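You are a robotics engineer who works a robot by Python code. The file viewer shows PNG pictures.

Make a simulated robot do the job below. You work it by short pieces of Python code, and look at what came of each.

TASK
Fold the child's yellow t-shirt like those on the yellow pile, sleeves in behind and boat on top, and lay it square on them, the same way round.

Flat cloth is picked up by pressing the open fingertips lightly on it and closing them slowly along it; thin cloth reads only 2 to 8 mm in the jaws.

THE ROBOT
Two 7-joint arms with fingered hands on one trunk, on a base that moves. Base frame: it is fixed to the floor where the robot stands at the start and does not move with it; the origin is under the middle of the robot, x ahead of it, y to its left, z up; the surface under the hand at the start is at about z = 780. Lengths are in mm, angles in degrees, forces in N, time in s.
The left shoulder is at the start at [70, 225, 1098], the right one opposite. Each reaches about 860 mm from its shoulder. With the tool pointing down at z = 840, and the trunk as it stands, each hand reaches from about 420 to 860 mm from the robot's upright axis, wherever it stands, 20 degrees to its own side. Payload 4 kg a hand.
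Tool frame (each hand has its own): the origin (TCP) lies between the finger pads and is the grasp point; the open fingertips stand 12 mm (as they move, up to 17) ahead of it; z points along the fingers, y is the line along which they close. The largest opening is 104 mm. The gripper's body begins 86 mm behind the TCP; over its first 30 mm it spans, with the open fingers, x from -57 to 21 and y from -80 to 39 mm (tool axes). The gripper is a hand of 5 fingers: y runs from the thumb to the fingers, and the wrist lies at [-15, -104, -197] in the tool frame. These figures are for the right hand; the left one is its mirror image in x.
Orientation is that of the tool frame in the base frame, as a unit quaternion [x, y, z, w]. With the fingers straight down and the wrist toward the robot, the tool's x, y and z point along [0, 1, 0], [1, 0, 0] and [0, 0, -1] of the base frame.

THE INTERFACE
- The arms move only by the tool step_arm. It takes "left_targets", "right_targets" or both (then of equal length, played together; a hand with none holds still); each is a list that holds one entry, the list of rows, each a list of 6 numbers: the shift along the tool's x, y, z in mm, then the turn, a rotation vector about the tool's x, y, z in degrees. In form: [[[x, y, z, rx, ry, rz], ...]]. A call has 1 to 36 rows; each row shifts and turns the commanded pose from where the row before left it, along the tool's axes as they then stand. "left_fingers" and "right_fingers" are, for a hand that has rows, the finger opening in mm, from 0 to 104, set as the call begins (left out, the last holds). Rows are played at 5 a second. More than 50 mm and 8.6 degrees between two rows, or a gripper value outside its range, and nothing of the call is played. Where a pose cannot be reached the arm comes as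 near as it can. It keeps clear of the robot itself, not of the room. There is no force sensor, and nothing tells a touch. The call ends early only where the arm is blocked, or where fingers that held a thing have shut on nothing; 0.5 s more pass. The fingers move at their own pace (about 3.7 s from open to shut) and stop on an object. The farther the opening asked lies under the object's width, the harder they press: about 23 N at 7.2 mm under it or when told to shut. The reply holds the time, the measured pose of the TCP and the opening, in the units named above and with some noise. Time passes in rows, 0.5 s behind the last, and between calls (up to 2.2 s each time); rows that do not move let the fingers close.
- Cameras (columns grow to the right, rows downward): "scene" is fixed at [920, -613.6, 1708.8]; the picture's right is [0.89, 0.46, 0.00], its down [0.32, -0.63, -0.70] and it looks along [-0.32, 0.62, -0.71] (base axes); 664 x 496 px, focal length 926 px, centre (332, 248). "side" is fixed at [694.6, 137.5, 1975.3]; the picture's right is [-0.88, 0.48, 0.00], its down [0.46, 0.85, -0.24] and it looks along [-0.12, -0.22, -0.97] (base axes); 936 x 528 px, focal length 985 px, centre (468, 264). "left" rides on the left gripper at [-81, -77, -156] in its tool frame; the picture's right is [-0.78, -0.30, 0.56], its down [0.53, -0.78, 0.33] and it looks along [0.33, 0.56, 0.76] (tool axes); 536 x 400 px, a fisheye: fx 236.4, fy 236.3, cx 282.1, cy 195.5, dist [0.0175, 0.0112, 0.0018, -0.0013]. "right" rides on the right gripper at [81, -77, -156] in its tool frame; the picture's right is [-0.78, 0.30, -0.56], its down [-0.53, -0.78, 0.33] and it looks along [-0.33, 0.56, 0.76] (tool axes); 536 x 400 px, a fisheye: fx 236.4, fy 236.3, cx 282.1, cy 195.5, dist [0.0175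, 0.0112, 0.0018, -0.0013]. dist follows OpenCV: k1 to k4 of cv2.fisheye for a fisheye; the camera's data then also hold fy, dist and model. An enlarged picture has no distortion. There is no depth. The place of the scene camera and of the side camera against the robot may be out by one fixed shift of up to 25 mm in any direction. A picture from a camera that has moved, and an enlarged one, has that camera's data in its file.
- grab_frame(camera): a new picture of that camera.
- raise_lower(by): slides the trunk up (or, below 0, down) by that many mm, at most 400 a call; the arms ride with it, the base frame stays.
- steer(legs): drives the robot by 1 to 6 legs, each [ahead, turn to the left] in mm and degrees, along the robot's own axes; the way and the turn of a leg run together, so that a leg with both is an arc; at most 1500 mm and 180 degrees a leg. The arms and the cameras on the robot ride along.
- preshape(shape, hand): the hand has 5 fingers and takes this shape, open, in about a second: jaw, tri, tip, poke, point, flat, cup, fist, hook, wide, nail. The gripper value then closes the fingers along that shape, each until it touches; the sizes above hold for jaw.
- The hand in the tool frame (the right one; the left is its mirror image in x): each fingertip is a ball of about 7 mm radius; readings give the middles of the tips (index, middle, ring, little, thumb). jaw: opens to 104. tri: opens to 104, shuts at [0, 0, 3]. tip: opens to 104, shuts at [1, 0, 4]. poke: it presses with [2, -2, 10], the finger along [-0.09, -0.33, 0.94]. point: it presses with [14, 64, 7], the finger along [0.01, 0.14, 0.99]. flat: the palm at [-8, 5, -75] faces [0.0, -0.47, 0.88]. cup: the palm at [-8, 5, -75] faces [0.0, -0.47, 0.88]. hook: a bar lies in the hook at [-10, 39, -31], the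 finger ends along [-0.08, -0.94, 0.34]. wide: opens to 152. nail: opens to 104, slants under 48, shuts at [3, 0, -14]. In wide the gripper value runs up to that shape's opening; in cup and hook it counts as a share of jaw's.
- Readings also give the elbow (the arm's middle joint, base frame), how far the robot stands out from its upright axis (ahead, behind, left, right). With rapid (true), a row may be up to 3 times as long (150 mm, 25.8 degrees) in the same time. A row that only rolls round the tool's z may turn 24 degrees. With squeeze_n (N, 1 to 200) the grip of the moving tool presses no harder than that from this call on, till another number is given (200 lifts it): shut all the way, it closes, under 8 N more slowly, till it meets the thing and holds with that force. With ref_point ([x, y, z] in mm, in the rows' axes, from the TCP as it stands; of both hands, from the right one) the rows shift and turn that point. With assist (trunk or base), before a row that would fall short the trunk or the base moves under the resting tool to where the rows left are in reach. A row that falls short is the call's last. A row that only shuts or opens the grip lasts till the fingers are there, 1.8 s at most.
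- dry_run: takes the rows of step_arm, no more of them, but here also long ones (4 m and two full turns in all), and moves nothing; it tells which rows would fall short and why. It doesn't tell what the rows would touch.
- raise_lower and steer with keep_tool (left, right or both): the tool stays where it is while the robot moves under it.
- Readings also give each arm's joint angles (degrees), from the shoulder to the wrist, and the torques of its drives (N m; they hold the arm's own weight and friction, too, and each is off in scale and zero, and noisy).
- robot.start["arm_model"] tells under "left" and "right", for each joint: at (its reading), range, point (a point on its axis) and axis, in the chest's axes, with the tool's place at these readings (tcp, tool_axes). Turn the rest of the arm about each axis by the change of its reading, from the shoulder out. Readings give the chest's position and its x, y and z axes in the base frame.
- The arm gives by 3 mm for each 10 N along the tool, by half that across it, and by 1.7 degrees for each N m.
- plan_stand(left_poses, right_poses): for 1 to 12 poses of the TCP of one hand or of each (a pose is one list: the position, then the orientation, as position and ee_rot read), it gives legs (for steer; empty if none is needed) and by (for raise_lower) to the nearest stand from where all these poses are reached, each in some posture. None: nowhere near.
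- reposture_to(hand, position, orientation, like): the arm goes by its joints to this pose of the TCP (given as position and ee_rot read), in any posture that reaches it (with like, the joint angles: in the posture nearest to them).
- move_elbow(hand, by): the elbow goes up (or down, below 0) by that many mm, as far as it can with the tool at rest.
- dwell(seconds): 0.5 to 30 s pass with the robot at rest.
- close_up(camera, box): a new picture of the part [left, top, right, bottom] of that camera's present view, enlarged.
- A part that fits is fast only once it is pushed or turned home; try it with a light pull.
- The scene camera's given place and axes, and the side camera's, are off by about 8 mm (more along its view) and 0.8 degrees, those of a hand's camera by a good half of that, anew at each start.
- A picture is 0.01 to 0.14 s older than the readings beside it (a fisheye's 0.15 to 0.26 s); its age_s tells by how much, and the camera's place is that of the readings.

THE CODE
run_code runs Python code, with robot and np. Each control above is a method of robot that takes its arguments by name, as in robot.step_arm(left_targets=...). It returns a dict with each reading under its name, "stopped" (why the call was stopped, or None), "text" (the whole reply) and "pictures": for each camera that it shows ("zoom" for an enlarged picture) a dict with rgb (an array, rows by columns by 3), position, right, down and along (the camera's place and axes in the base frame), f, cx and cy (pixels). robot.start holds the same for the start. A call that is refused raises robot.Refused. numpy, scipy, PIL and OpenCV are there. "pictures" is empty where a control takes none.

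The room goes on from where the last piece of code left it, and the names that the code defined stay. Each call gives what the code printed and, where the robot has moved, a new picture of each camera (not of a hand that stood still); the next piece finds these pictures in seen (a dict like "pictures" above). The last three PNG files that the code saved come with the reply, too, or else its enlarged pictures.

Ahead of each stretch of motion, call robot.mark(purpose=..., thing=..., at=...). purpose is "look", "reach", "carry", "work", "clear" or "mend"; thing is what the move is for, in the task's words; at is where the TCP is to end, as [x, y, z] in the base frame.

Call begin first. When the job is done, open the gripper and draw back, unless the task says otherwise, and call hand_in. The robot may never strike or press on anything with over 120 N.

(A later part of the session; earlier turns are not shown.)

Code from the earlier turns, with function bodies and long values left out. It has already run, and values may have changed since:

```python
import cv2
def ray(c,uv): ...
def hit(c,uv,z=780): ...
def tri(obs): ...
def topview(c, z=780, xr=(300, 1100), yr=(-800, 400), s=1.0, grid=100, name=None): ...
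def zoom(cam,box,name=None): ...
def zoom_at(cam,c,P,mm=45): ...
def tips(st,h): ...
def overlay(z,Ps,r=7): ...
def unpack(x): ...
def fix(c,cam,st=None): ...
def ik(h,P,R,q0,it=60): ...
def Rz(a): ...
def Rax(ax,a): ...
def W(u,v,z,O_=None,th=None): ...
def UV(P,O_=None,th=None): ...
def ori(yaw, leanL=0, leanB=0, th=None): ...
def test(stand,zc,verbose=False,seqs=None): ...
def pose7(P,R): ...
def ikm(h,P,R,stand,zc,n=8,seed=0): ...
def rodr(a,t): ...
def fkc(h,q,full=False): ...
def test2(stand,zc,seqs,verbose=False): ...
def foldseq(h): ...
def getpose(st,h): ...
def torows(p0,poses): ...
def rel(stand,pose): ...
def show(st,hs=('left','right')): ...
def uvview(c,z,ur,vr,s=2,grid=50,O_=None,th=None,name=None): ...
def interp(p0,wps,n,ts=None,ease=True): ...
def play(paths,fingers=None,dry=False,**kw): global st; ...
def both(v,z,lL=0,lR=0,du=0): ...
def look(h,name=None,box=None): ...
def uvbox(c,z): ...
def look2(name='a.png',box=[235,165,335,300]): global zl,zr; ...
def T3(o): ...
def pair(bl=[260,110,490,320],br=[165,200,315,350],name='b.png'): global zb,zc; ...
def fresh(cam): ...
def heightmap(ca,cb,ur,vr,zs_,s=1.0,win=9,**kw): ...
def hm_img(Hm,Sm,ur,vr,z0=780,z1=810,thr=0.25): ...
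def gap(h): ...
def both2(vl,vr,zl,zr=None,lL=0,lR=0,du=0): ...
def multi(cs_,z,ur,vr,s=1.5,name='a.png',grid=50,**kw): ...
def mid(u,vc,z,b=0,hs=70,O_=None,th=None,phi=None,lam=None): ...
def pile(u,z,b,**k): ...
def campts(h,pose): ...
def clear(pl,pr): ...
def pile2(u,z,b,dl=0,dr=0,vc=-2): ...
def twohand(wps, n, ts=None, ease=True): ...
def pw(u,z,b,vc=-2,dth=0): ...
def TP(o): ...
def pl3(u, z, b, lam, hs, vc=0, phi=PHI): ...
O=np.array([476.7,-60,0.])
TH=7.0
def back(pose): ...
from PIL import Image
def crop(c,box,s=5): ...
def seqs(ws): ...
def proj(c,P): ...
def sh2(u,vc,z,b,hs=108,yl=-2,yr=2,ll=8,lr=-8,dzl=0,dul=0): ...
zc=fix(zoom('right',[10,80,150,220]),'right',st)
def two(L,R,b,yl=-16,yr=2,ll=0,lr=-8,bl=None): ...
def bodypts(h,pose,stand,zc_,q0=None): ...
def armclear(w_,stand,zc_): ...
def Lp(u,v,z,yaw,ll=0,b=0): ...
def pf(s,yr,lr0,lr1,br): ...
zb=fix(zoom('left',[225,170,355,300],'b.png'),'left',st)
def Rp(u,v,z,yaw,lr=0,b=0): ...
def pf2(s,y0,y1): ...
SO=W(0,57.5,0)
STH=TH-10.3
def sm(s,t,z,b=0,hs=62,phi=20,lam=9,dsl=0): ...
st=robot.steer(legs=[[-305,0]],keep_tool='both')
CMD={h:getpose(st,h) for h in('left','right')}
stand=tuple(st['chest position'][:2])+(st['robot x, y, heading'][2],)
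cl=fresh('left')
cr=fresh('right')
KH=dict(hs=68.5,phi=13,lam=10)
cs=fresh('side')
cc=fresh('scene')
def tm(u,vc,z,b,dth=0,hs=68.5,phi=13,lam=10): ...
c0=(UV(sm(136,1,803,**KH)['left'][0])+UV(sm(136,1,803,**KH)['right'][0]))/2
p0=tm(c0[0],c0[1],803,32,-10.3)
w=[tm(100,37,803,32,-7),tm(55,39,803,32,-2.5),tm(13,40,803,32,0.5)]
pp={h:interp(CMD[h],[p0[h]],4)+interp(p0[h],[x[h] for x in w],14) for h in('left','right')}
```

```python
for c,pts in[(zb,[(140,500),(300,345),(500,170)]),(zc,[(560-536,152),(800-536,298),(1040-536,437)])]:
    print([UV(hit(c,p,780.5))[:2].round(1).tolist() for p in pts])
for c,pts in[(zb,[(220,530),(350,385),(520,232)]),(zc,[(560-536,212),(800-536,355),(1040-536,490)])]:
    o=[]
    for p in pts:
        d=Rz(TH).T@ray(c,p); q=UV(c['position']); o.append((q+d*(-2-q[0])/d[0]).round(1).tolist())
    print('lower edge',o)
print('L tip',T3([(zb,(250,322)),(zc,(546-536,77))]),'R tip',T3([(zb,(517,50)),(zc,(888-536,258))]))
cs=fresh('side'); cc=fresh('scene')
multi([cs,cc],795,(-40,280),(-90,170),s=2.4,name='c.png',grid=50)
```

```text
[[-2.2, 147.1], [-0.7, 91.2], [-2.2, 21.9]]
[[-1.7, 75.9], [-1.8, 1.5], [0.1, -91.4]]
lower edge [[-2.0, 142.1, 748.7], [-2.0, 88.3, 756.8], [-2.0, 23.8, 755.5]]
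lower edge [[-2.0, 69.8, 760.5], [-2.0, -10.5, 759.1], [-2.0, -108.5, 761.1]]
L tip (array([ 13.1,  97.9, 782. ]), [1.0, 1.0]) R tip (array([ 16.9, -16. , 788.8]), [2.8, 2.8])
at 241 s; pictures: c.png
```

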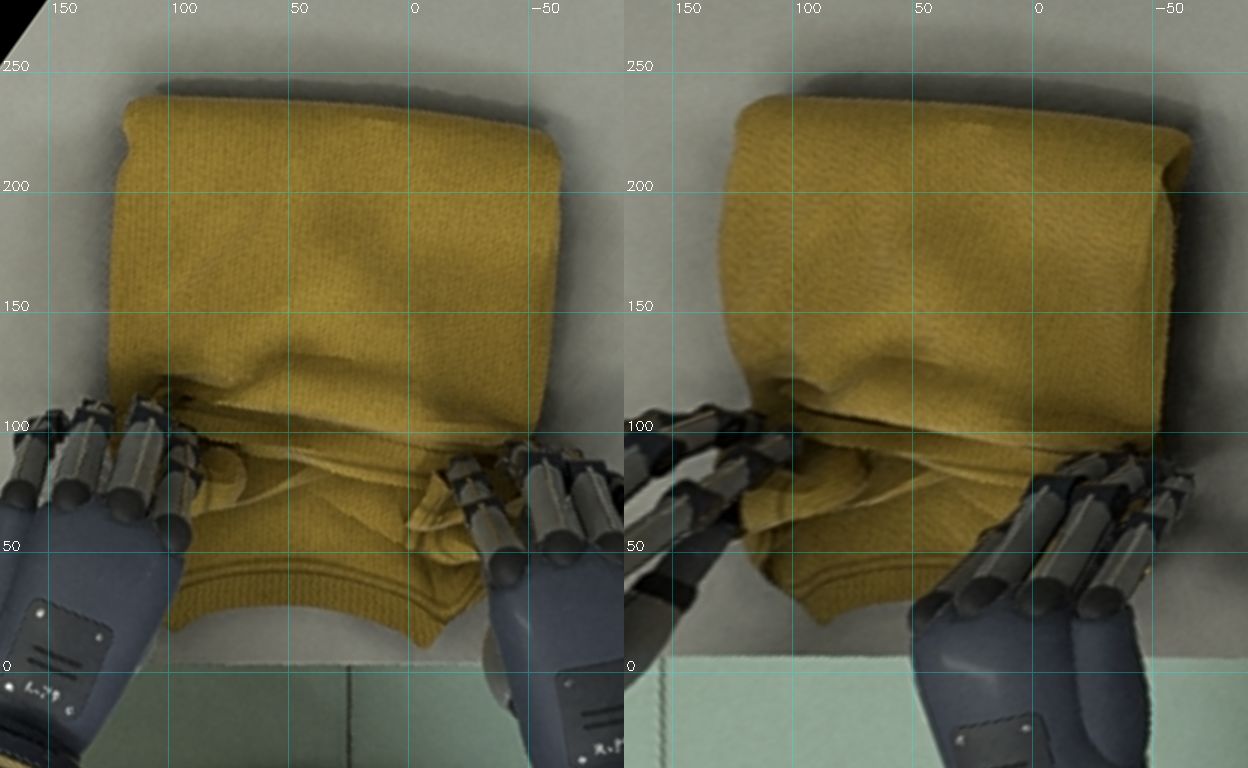

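```python
w=[tm(50,39,803,31,-3),tm(14,40,803,28,-0.5),tm(1,40,801,24,0.5)]
print([armclear(x,stand,1095) for x in w])
play({h:interp(CMD[h],[x[h] for x in w],9) for h in('left','right')})
print(gap('left'),gap('right'))
for h in('left','right'): print(h,[UV(t).round() for t in tips(st,h)])
pair([230,150,450,370],[115,150,335,370],'b.png')
cs=fresh('side'); cc=fresh('scene')
multi([cs,cc],795,(-100,200),(-90,170),s=2.4,name='c.png',grid=50)
```

```text
[(16, 33, 26, 360), (16, 26, 20, 326), (16, 24, 19, 318)]
t 243.3 stopped None chest [-51.2, -38.1, 1096.6]
left uvz [  1.2 108.6 804.2] err [0.8 0.1 3.2] rot [-0.6 -0.   0.2] w 0.0 elbow [170.0, 381.0, 891.0] 
   tips z [795.6 794.9 794.1 805.9 789.8] tq [13.03, 2.62, 3.74, 1.83, -0.03, -0.42, -0.15]
right uvz [  1.4 -27.6 803.2] err [-0.1  0.9  2.2] rot [-0.4  0.1  0. ] w 0.0 elbow [235.0, -478.0, 946.0] 
   tips z [793.9 791.5 793.9 805.1 789.7] tq [8.66, 6.27, 6.27, 2.03, -0.27, -0.1, 0.01]
["left joints allow a turn about the tool's z of: [70.0, -80.0]", "right joints allow a turn about the tool's z of: [90.0, -70.0]"]
[14.3 18.6] [15.8 18.1]
left [array([  5., 101., 803.]), array([ 11., 116., 802.]), array([  9., 135., 801.]), array([ 10., 151., 813.]), array([ -5., 109., 797.])]
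right [array([  5., -20., 801.]), array([  8., -38., 799.]), array([ 10., -54., 801.]), array([ 10., -70., 812.]), array([ -7., -29., 797.])]
at 243 s; pictures: scene, right, left, side, b.png, c.png
```

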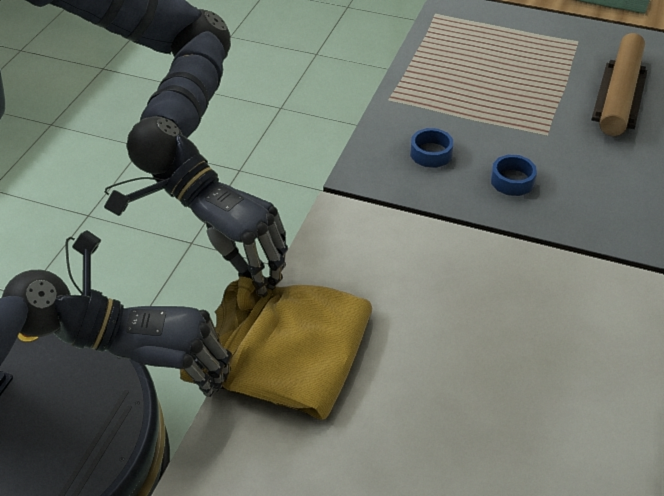

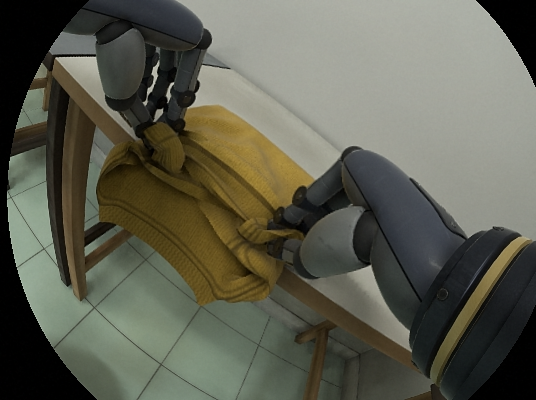

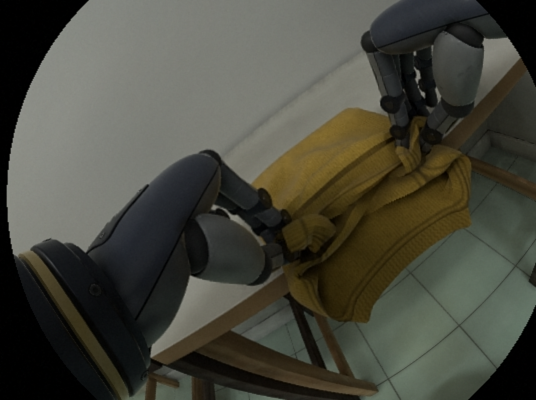

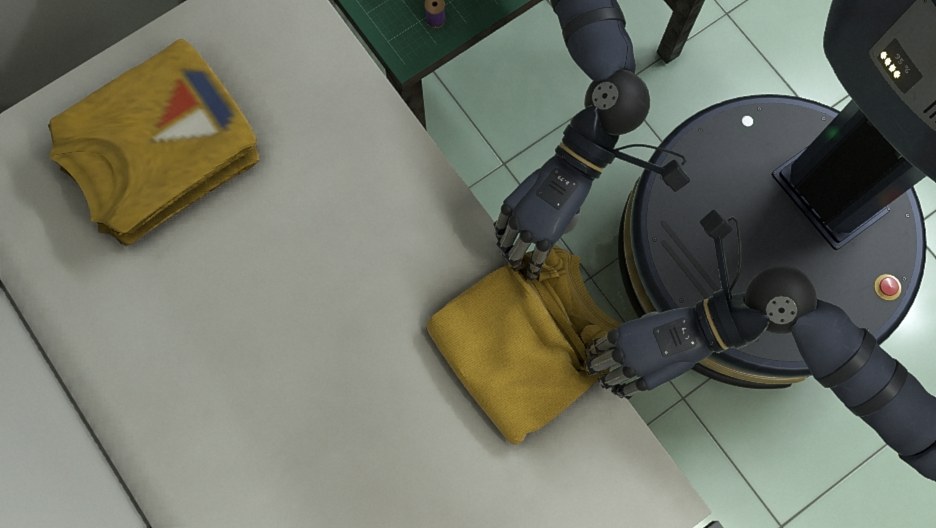

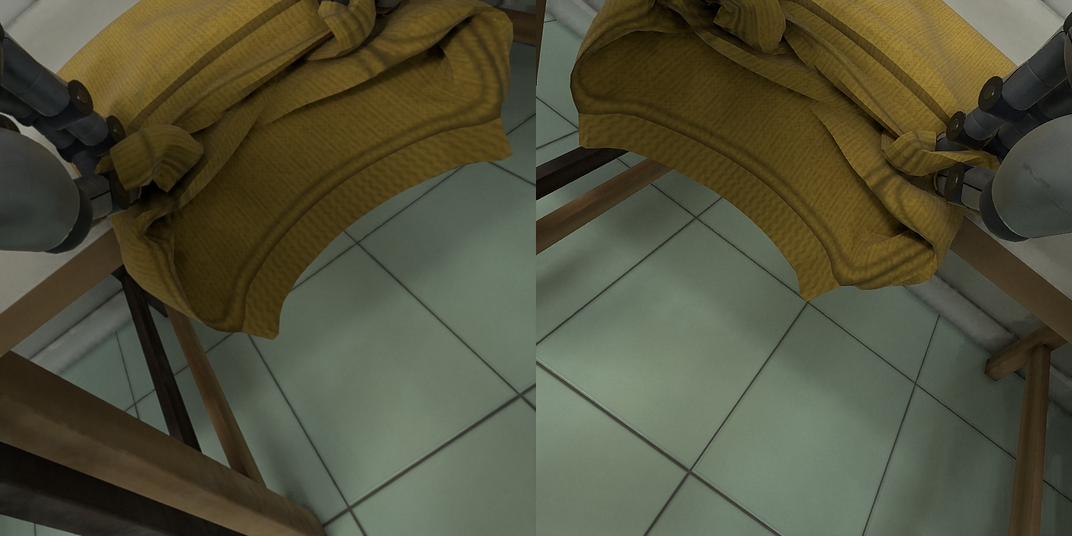

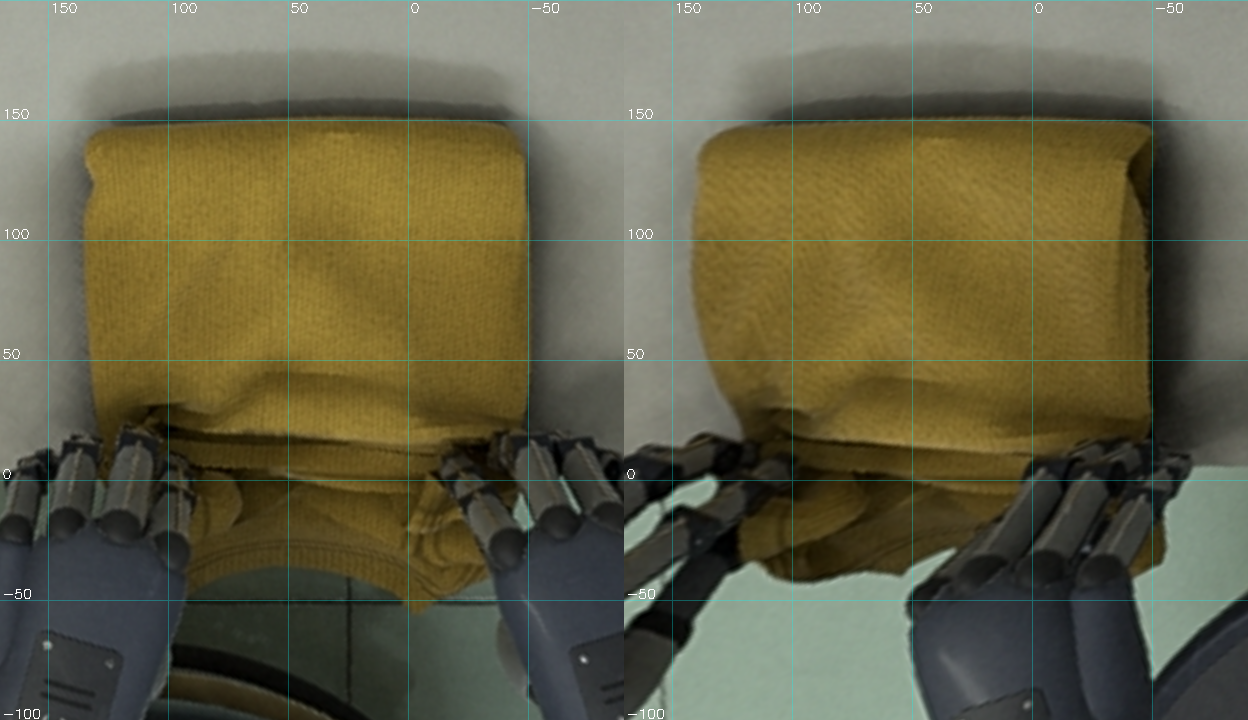

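```python
w=[tm(-1,40,814,45,0.5),tm(-3,40,820,72,0.5)]
w2=[tm(-8,40,828,72,0.5),tm(-22,40,836,72,0.5)]
print([armclear(x,stand,1095) for x in w+w2])
pp={h:interp(CMD[h],[x[h] for x in w],10) for h in('left','right')}
robot.mark(purpose='clear',thing="hem of the t-shirt",at=[float(x) for x in w2[-1]['right'][0]])
play(pp)
print(gap('left'),gap('right'))
zs=fix(zoom('scene',[160,260,380,440],'a.png'),'scene')
play({h:[CMD[h]]+interp(CMD[h],[x[h] for x in w2],7,ts=[0,4,7],ease=False) for h in('left','right')},44)
zs=fix(zoom('scene',[160,260,380,440],'c.png'),'scene'); pair([230,130,450,350],[115,130,335,350],'b.png')
```

```text
[(16, 24, 19, 282), (16, 37, 33, 273), (16, 35, 31, 268), (16, 32, 27, 255)]
t 246.0 stopped None chest [-50.6, -38.0, 1096.7]
left uvz [ -3.5 108.  819.3] err [ 0.1 -0.5 -0.7] rot [ 0.1 -0.4 -0. ] w 0.0 elbow [115.0, 368.0, 845.0] 
   tips z [815.  817.7 815.9 824.7 803.9] tq [12.75, 1.74, 4.88, 3.41, -1.07, -0.56, -0.11]
right uvz [ -2.3 -27.8 820.2] err [0.1 0.7 0.2] rot [-0.1  0.  -0.2] w 0.0 elbow [170.0, -463.0, 874.0] 
   tips z [814.8 816.  817.6 825.5 803.2] tq [7.93, 5.55, 6.62, 3.59, -0.65, -0.81, 0.19]
["left joints allow a turn about the tool's z of: [190.0, -120.0]", "right joints allow a turn about the tool's z of: [160.0, -270.0]"]
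[14.7 17.6] [16.4 18.4]
t 249.2 stopped None chest [-50.5, -38.0, 1096.2]
left uvz [-22.4 109.  835.5] err [ 0.2  0.5 -0.5] rot [ 0.2 -0.3 -0. ] w 44.7 elbow [107.0, 374.0, 845.0] 
   tips z [853.6 857.6 859.6 869.1 799.2] tq [11.38, 1.66, 4.3, 3.84, -1.23, -0.21, -0.03]
right uvz [-20.8 -29.1 836. ] err [ 0.6 -0.6  0. ] rot [ 0.1  0.  -0.1] w 44.9 elbow [165.0, -474.0, 882.0] 
   tips z [853.5 857.1 859.8 869.1 799.2] tq [7.16, 5.46, 5.85, 4.87, -0.9, -0.36, 0.31]
["left joints allow a turn about the tool's z of: [180.0, -120.0]", "right joints allow a turn about the tool's z of: [160.0, -260.0]"]
at 249 s; pictures: scene, right, left, side, a.png, c.png, b.png
```

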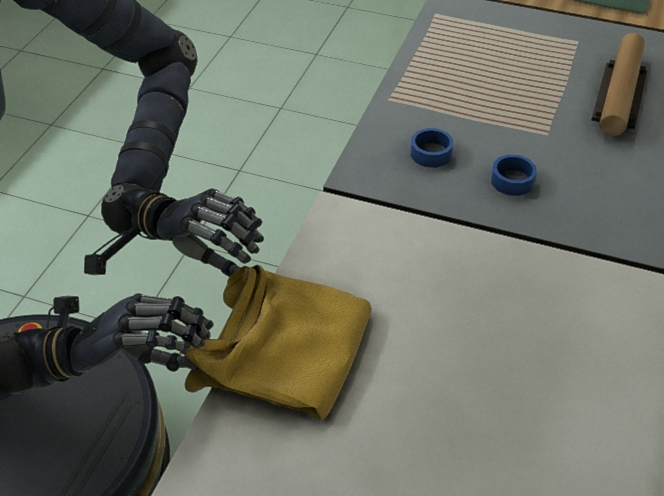

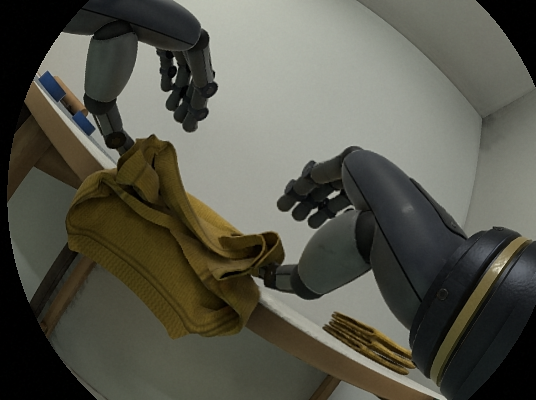

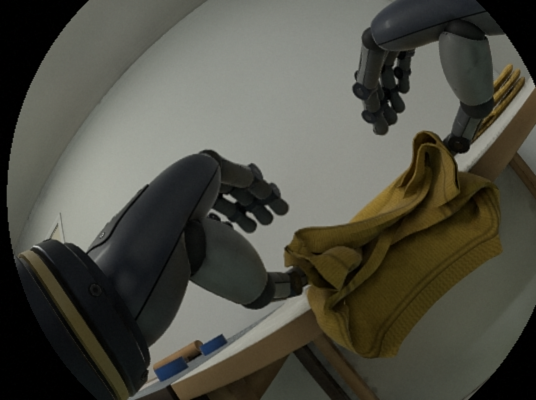

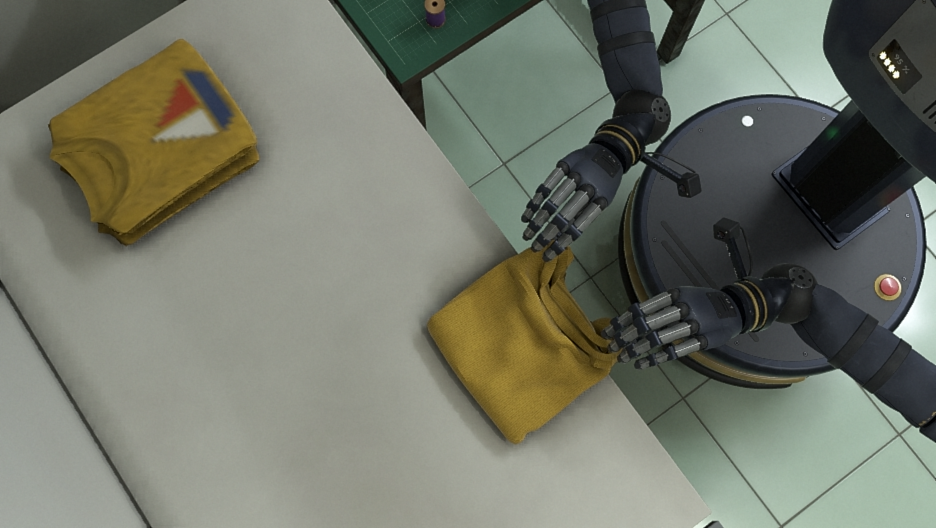

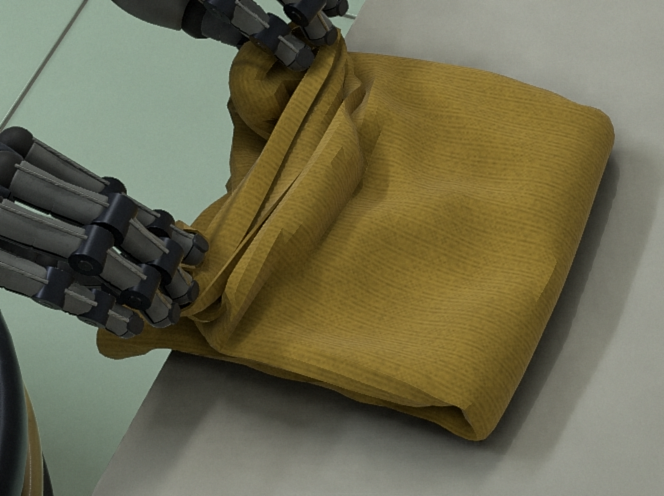

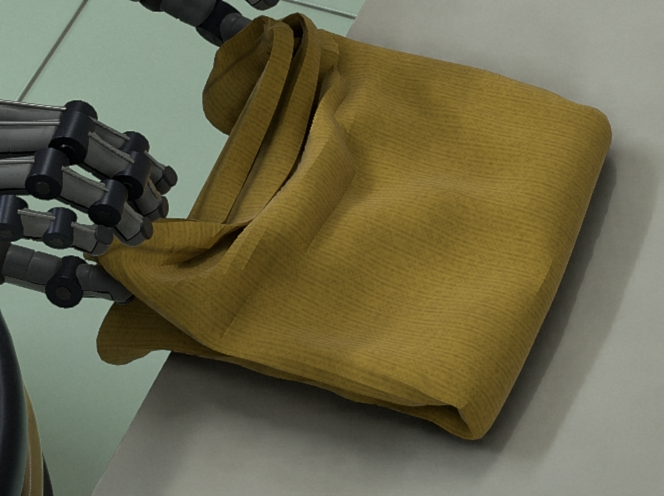

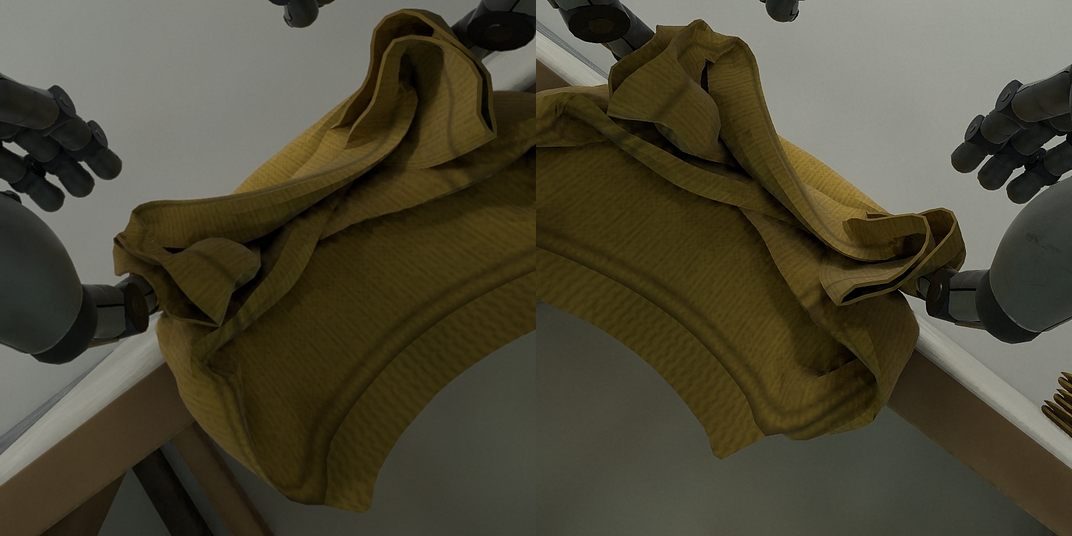

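```python
w=[tm(-55,40,843,74,0.5,hs=71),tm(-88,40,835,77,0.5,hs=71),tm(-100,40,805,80,0.5,hs=70),tm(-92,40,783,80,0.5,hs=69)]
print([armclear(x,stand,1095) for x in w])
pp={h:interp(CMD[h],[x[h] for x in w],12) for h in('left','right')}
robot.mark(purpose='reach',thing="folded t-shirt",at=[float(x) for x in tm(-10,40,797,80)['right'][0]])
play(pp,98)
zs=fix(zoom('scene',[160,260,380,440],'c.png'),'scene'); pair([250,100,450,300],[115,100,315,300],'b.png')
za=fix(zoom('side',[410,220,670,460],'a.png'),'side')
for h in('left','right'): print(h,[UV(t).round() for t in tips(st,h)])
```

```text
[(21, 28, 23, 226), (21, 28, 24, 197), (19, 35, 31, 189), (17, 41, 36, 196)]
t 252.1 stopped None chest [-50.6, -38.0, 1097.0]
left uvz [-92.  108.9 782.6] err [ 0.6 -0.1 -0.4] rot [ 0.3 -0.1 -0.2] w 95.5 elbow [77.0, 361.0, 825.0] 
   tips z [826.2 830.7 836.  840.4 720.9] tq [8.51, 1.32, 3.31, 4.08, -1.11, -0.24, -0.03]
right uvz [-90.8 -29.2 783.4] err [ 0.6 -0.2  0.4] rot [ 0.  -0.   0.2] w 97.0 elbow [131.0, -466.0, 859.0] 
   tips z [826.9 832.3 836.7 839.8 721.5] tq [5.11, 5.02, 4.89, 4.73, -0.63, -0.36, 0.22]
["left joints allow a turn about the tool's z of: [240.0, -120.0]", "right joints allow a turn about the tool's z of: [170.0, -80.0]"]
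left [array([-82.,  90., 833.]), array([-79., 106., 838.]), array([-79., 123., 843.]), array([-93., 142., 847.]), array([-97., 121., 728.])]
right [array([-81., -11., 834.]), array([-77., -27., 839.]), array([-77., -43., 844.]), array([-91., -62., 847.]), array([-96., -42., 728.])]
at 252 s; pictures: scene, right, left, side, c.png, b.png, a.png
```

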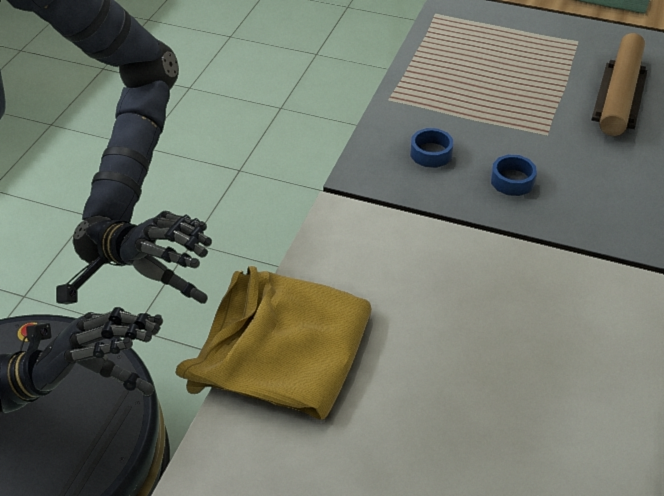

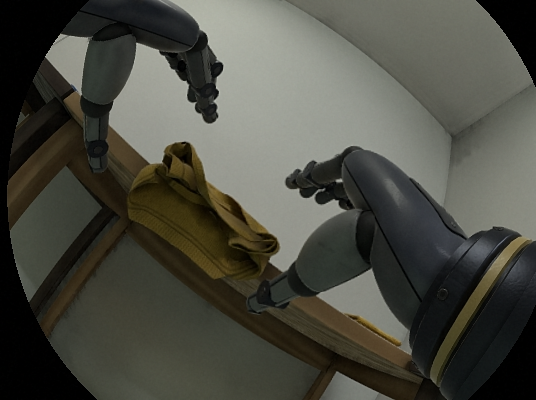

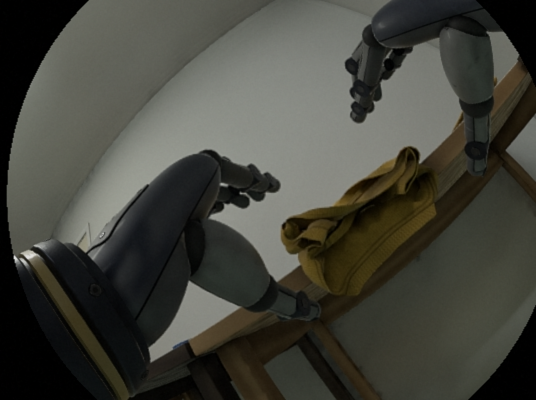

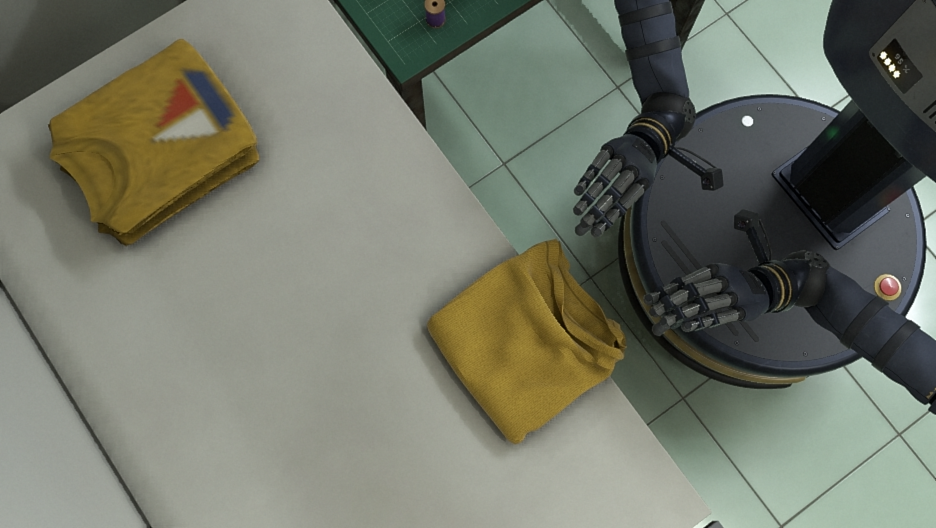

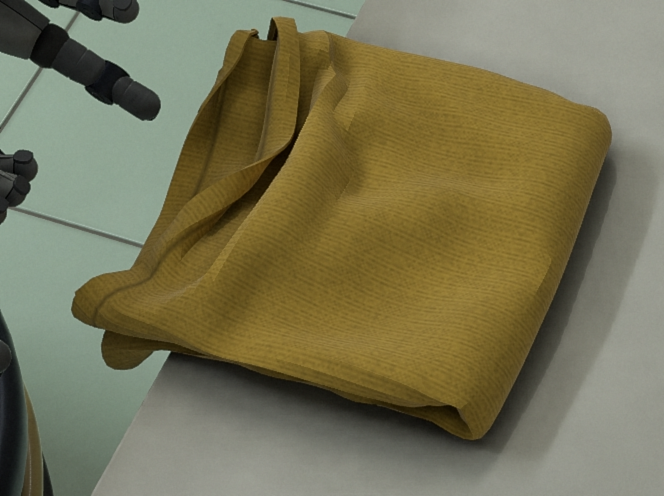

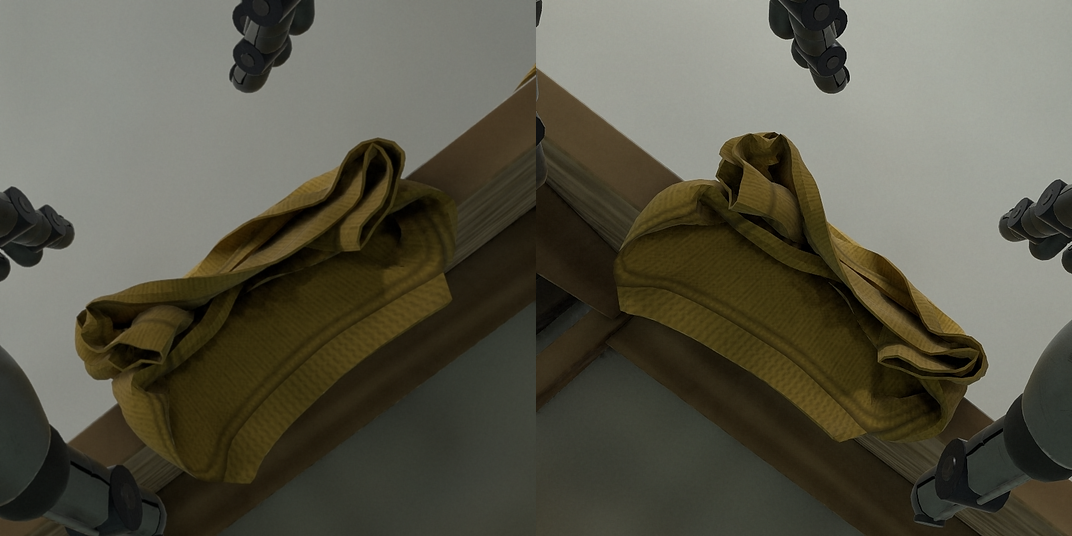

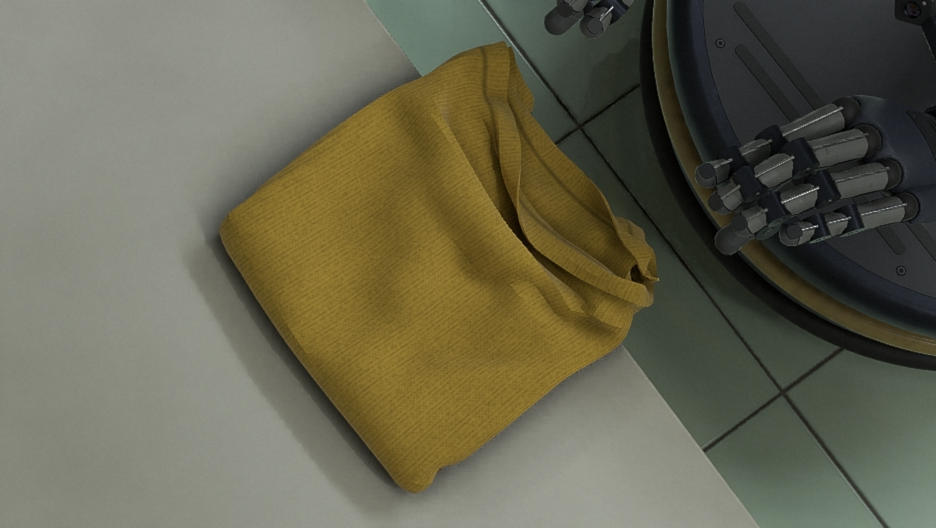

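```python
for n,a_,b_ in[('L tip',(252,481),(621,311)),('R tip',(451,299),(838,441)),('L neck',(222,481),(617,283)),('L shoulder low',(190,474),(617,255)),('R neck',(443,273),(865,433)),('R corner',(455,215),(938,425)),('L armtop',(135,385),(703,195)),('L hem',(85,315),(760,135)),('R hem',(385,142),(985,360)),('L hem low',(135,368),(730,208)),('R hem low',(350,252),(882,365))]:
    print(n,T3([(zb,a_),(zc,(b_[0]-536,b_[1]))]))
cl=fresh('left'); cr=fresh('right')
# front views: project both hand pictures on the plane u=const
def front(c,u,vr=(-80,160),zr=(680,850),s=3):
    V=vr[1]-(np.arange(int((vr[1]-vr[0])*s))+.5)/s; Z=zr[1]-(np.arange(int((zr[1]-zr[0])*s))+.5)/s
    P=np.stack([np.full((len(Z),len(V)),u),np.repeat(V[None],len(Z),0),np.repeat(Z[:,None],len(V),1)],-1)@Rz(TH).T+O
    uv=proj(c,P).astype(np.float32); im=cv2.remap(np.ascontiguousarray(c['rgb']),uv[...,0]-0.5,uv[...,1]-0.5,cv2.INTER_CUBIC); im=np.clip(im*1.5,0,255).astype(np.uint8); ov=im.copy()
    for v in range(-75,vr[1],25): x=int((vr[1]-v)*s); cv2.line(ov,(x,0),(x,im.shape[0]),(0,255,255),1); cv2.putText(im,str(v),(x+2,12),0,.4,(255,255,255),1)
    for z in range(700,zr[1],25): y=int((zr[1]-z)*s); cv2.line(ov,(0,y),(im.shape[1],y),(0,255,255),1); cv2.putText(im,str(z),(2,y-2),0,.4,(255,255,255),1)
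    return cv2.addWeighted(im,.75,ov,.25,0)
Image.fromarray(np.hstack([front(zb,-35.),front(zc,-35.)])).save('a.png')
multi([za],800,(-80,170),(-80,160),s=3,name='c.png',grid=25)
```

```text
L tip (array([-35.7,  91.8, 715. ]), [1.1, 1.1])
R tip (array([-51.5,  -8.2, 724.4]), [1.0, 1.0])
L neck (array([-35.3, 101.7, 721.8]), [1.5, 1.5])
L shoulder low (array([-33.5, 111.3, 730.5]), [1.1, 1.1])
R neck (array([-47.5, -15.2, 732.9]), [0.9, 0.9])
R corner (array([-43.2, -38.5, 750.4]), [4.2, 4.2])
L armtop (array([-31.1, 109.1, 773.5]), [0.1, 0.1])
L hem (array([-47.5, 106.9, 808.8]), [1.0, 1.0])
R hem (array([-55.8, -38. , 785.2]), [1.6, 1.6])
L hem low (array([ -1.9, 108.3, 785.2]), [1.5, 1.5])
R hem low (array([-27.9,  -4.1, 762.6]), [0.4, 0.4])
at 252 s; pictures: a.png, c.png
```

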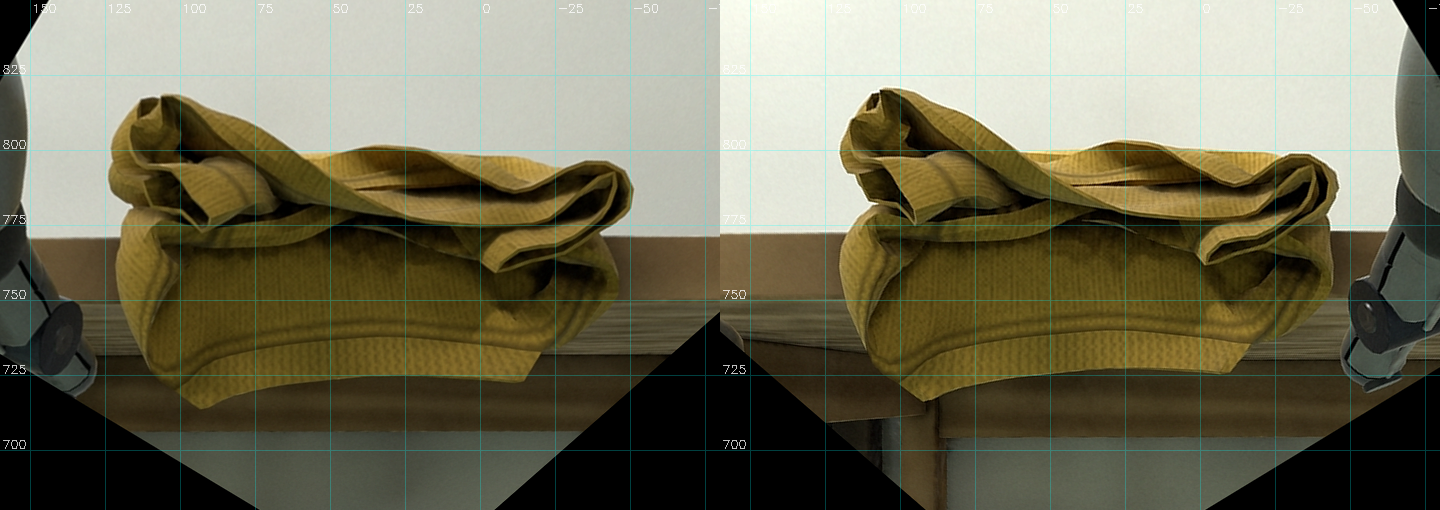

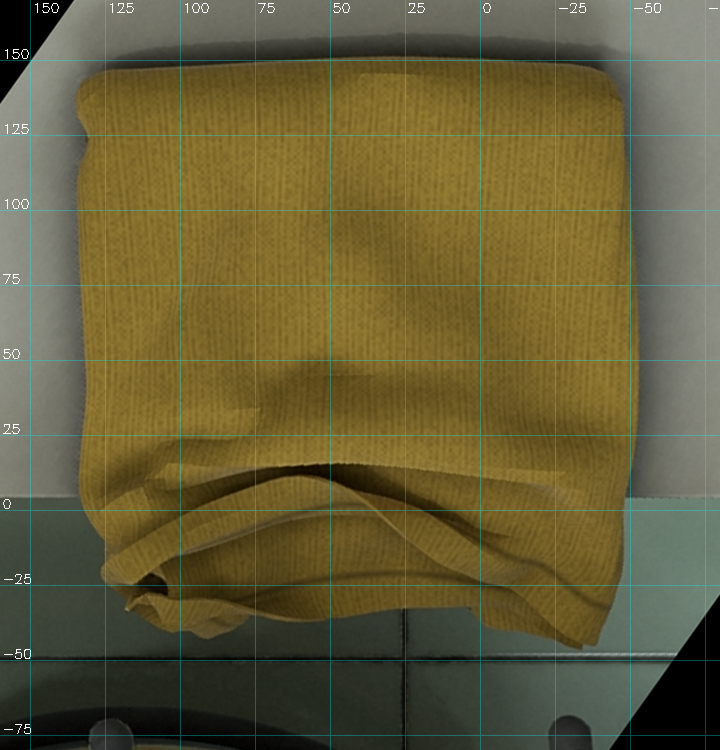

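```python
KG=dict(hs=64,phi=4,lam=17)
def tg(u,z,b,zr=0,**k):
    o=tm(u,38.5,z,b,0,**{**KG,**k}); o['right']=(o['right'][0]+np.array([0,0,zr]),o['right'][1]); return o
w=[tg(-75,769,84,4,phi=7,lam=15),tg(-14,768,84,4)]
w2=[tg(-14,790,84,2),tg(-13,799,83),tg(-10,801,82)]
print([armclear(x,stand,1095) for x in w+w2])
pp={h:interp(CMD[h],[x[h] for x in w],10) for h in('left','right')}
r=play({h:pp[h]+interp(w[-1][h],[x[h] for x in w2],6) for h in pp},dry=True)
for h,s_ in(('left',-1),('right',1)):
    P,R=w[-1][h]; print(h,[UV(P+R@np.array([s_*a,b,c])).round() for a,b,c in[(6,59,3),(-11,59,4),(-28,60,0),(-43,57,-19),(0,-60,2)]])
    P,R=w2[-1][h]; print(h,[UV(P+R@np.array([s_*a,b,c])).round() for a,b,c in[(6,9,4),(-11,9,4),(-27,9,0),(-42,10,-12),(0,-9,3)]])
```

```text
[(18, 44, 40, 222), (21, 40, 30, 275), (21, 43, 33, 276), (21, 45, 34, 276), (21, 46, 34, 277)]
every row is in reach
left fingertips at the last pose, as now bent (base frame): [[464.0, 31.0, 854.0], [467.0, 48.0, 856.0], [467.0, 64.0, 858.0], [452.0, 83.0, 859.0], [449.0, 43.0, 745.0]]
right fingertips at the last pose, as now bent (base frame): [[478.0, -75.0, 853.0], [485.0, -91.0, 856.0], [488.0, -108.0, 858.0], [479.0, -128.0, 858.0], [466.0, -91.0, 744.0]]
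left [array([ -8.,  92., 826.]), array([ -2., 108., 827.]), array([ -1., 125., 829.]), array([-14., 145., 828.]), array([-17., 106., 708.])]
left [array([ -7.,  95., 809.]), array([ -2., 111., 810.]), array([ -1., 128., 811.]), array([ -8., 145., 814.]), array([ -8., 102., 792.])]
right [array([ -8., -15., 830.]), array([ -2., -31., 831.]), array([ -1., -48., 833.]), array([-14., -68., 832.]), array([-17., -29., 712.])]
right [array([ -7., -18., 809.]), array([ -2., -34., 810.]), array([ -1., -51., 811.]), array([ -8., -68., 814.]), array([ -8., -25., 792.])]
at 252 s; pictures: scene, side
```

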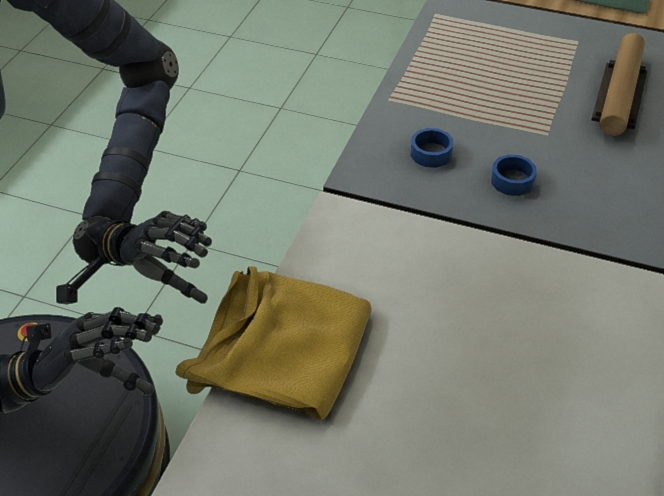

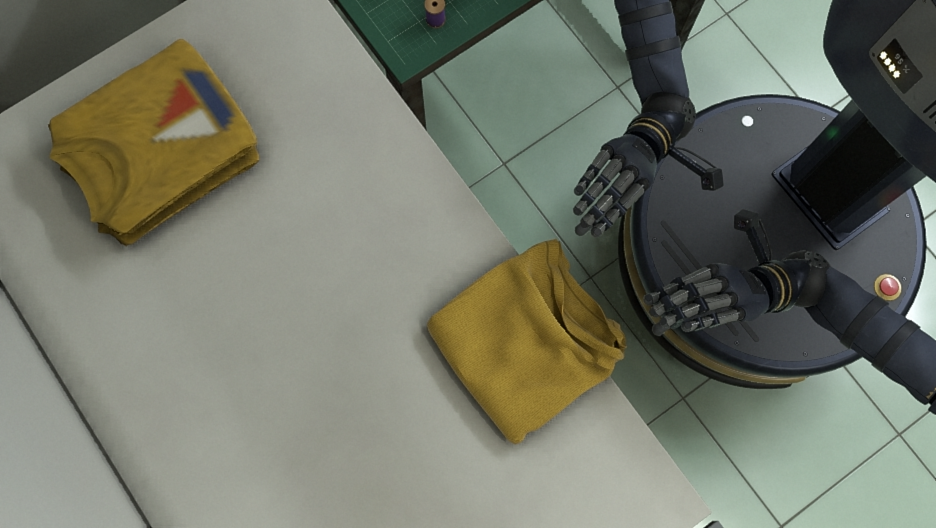

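```python
play(pp,104)
for h in('left','right'): print(h,[UV(t).round() for t in tips(st,h)])
pair([230,130,430,350],[135,130,335,350],'b.png')
zs=fix(zoom('scene',[130,250,350,440],'c.png'),'scene')
```

```text
t 254.6 stopped None chest [-50.5, -38.0, 1097.0]
left uvz [-13.6 102.8 767.2] err [ 0.4  0.3 -0.8] rot [-0.2  0.2  0. ] w 98.3 elbow [121.0, 336.9, 829.0] 
   tips z [816.6 819.2 820.8 820.1 702. ] tq [13.28, 1.01, 3.97, 3.47, -0.8, -0.38, 0.01]
right uvz [-13.5 -26.  772.3] err [ 0.5 -0.5  0.3] rot [-0.1  0.2  0. ] w 96.8 elbow [172.0, -431.0, 848.0] 
   tips z [823.3 824.4 825.9 822.5 705.7] tq [7.17, 4.77, 5.76, 4.49, -0.53, -0.57, 0.19]
["left joints allow a turn about the tool's z of: [80.0, -110.0]", "right joints allow a turn about the tool's z of: [200.0, -160.0]"]
left [array([ -7.,  93., 824.]), array([ -2., 108., 826.]), array([ -2., 124., 828.]), array([-14., 145., 827.]), array([-17., 106., 709.])]
right [array([ -7., -16., 830.]), array([ -1., -32., 831.]), array([ -1., -49., 833.]), array([-13., -67., 829.]), array([-17., -29., 713.])]
at 255 s; pictures: scene, right, left, side, b.png, c.png
```

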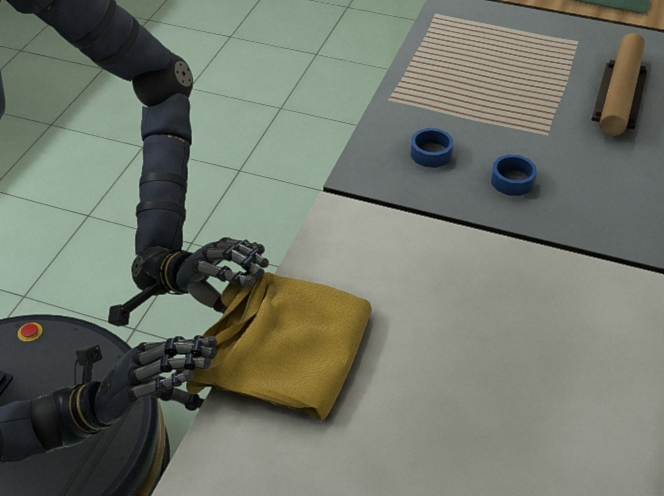

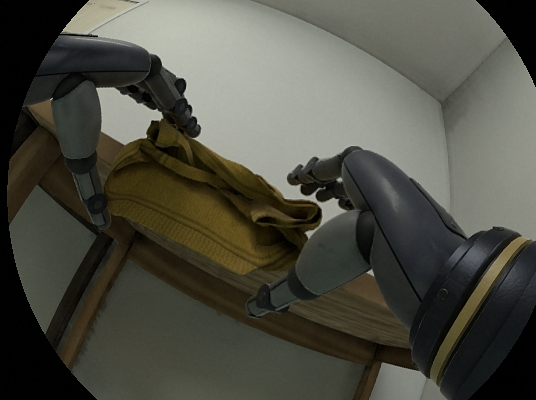

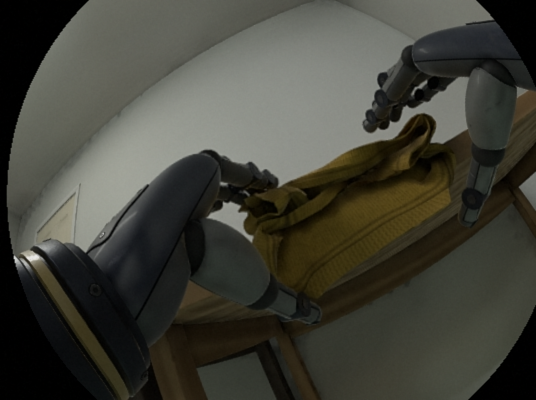

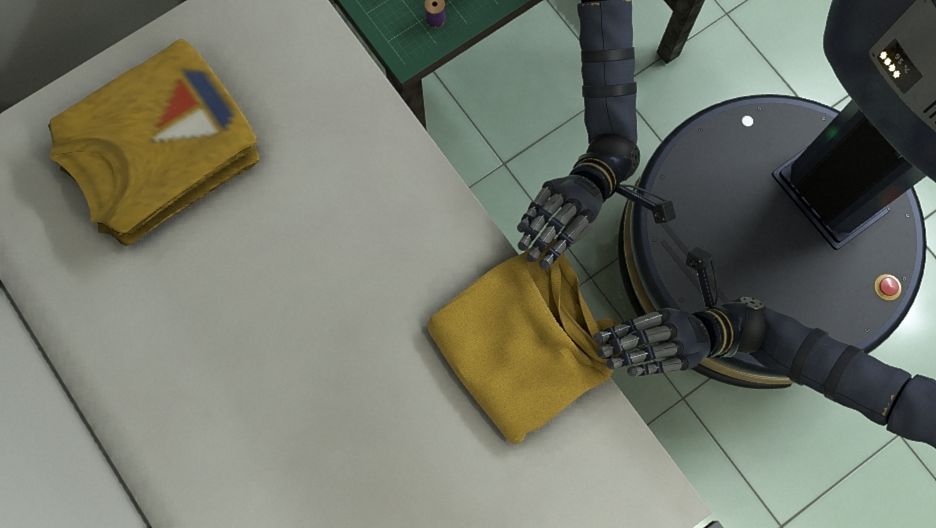

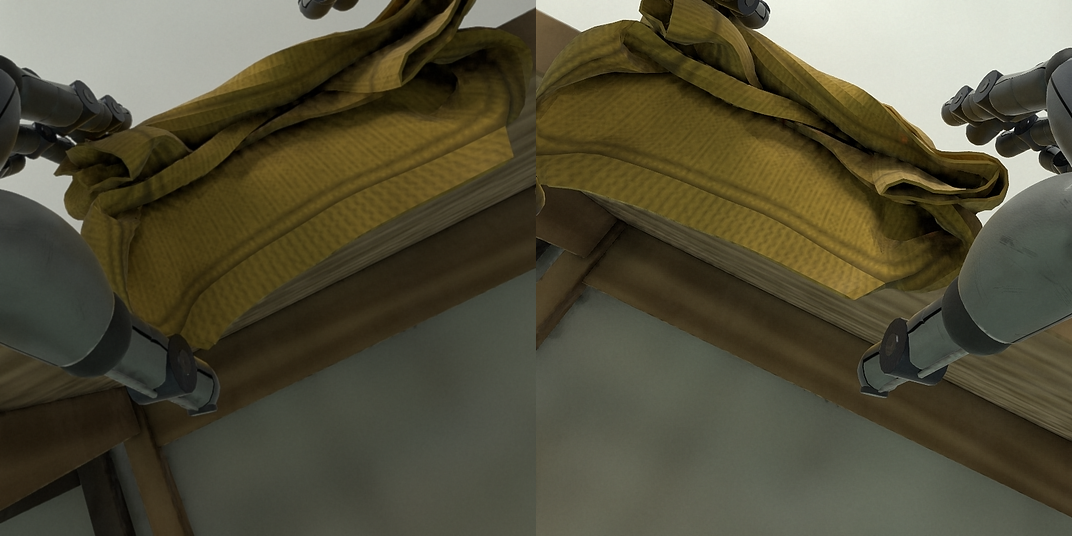

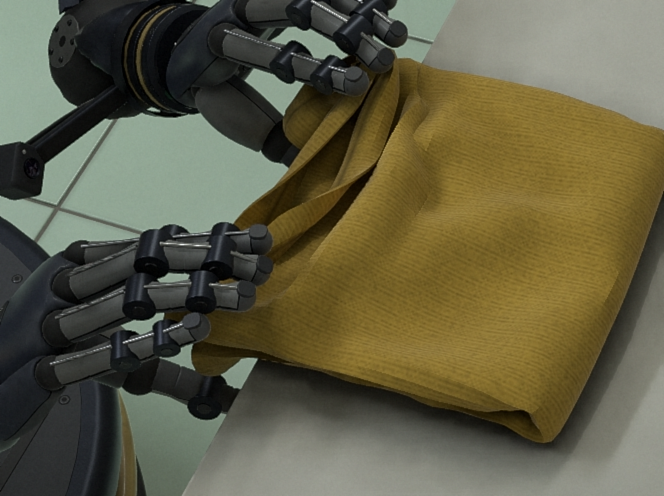

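```python
w=[tg(-25,778,84,6),tg(-36,792,84,6),tg(-43,809,84,4),tg(-42,826,84,2),tg(-30,835,84,0),tg(-14,837,84,0)]
print([armclear(x,stand,1095) for x in w])
play({h:interp(CMD[h],[x[h] for x in w],11) for h in('left','right')})
pair([230,130,430,350],[135,130,335,350],'b.png')
zs=fix(zoom('scene',[130,230,350,420],'c.png'),'scene')
```

```text
[(21, 43, 33, 268), (21, 46, 35, 260), (21, 45, 38, 253), (21, 42, 37, 254), (21, 42, 37, 265), (21, 44, 38, 278)]
t 259.6 stopped None chest [-50.7, -38.0, 1096.7]
left uvz [-14.3 102.6 836.4] err [-0.3  0.1 -0.6] rot [-0.2  0.2  0. ] w 98.3 elbow [124.0, 363.0, 845.0] 
   tips z [885.8 888.4 890.  889.3 771.2] tq [12.67, 1.01, 4.65, 3.52, -0.87, -0.34, -0.07]
right uvz [-13.1 -25.5 836.8] err [ 0.9  0.  -0.2] rot [ 0.   0.2 -0.1] w 96.8 elbow [176.0, -455.0, 870.0] 
   tips z [887.8 888.9 890.4 887.1 770.2] tq [7.93, 4.32, 6.2, 4.17, -0.65, -0.45, 0.24]
["left joints allow a turn about the tool's z of: [210.0, -140.0]", "right joints allow a turn about the tool's z of: [180.0, -170.0]"]
at 260 s; pictures: scene, right, left, side, b.png, c.png
```

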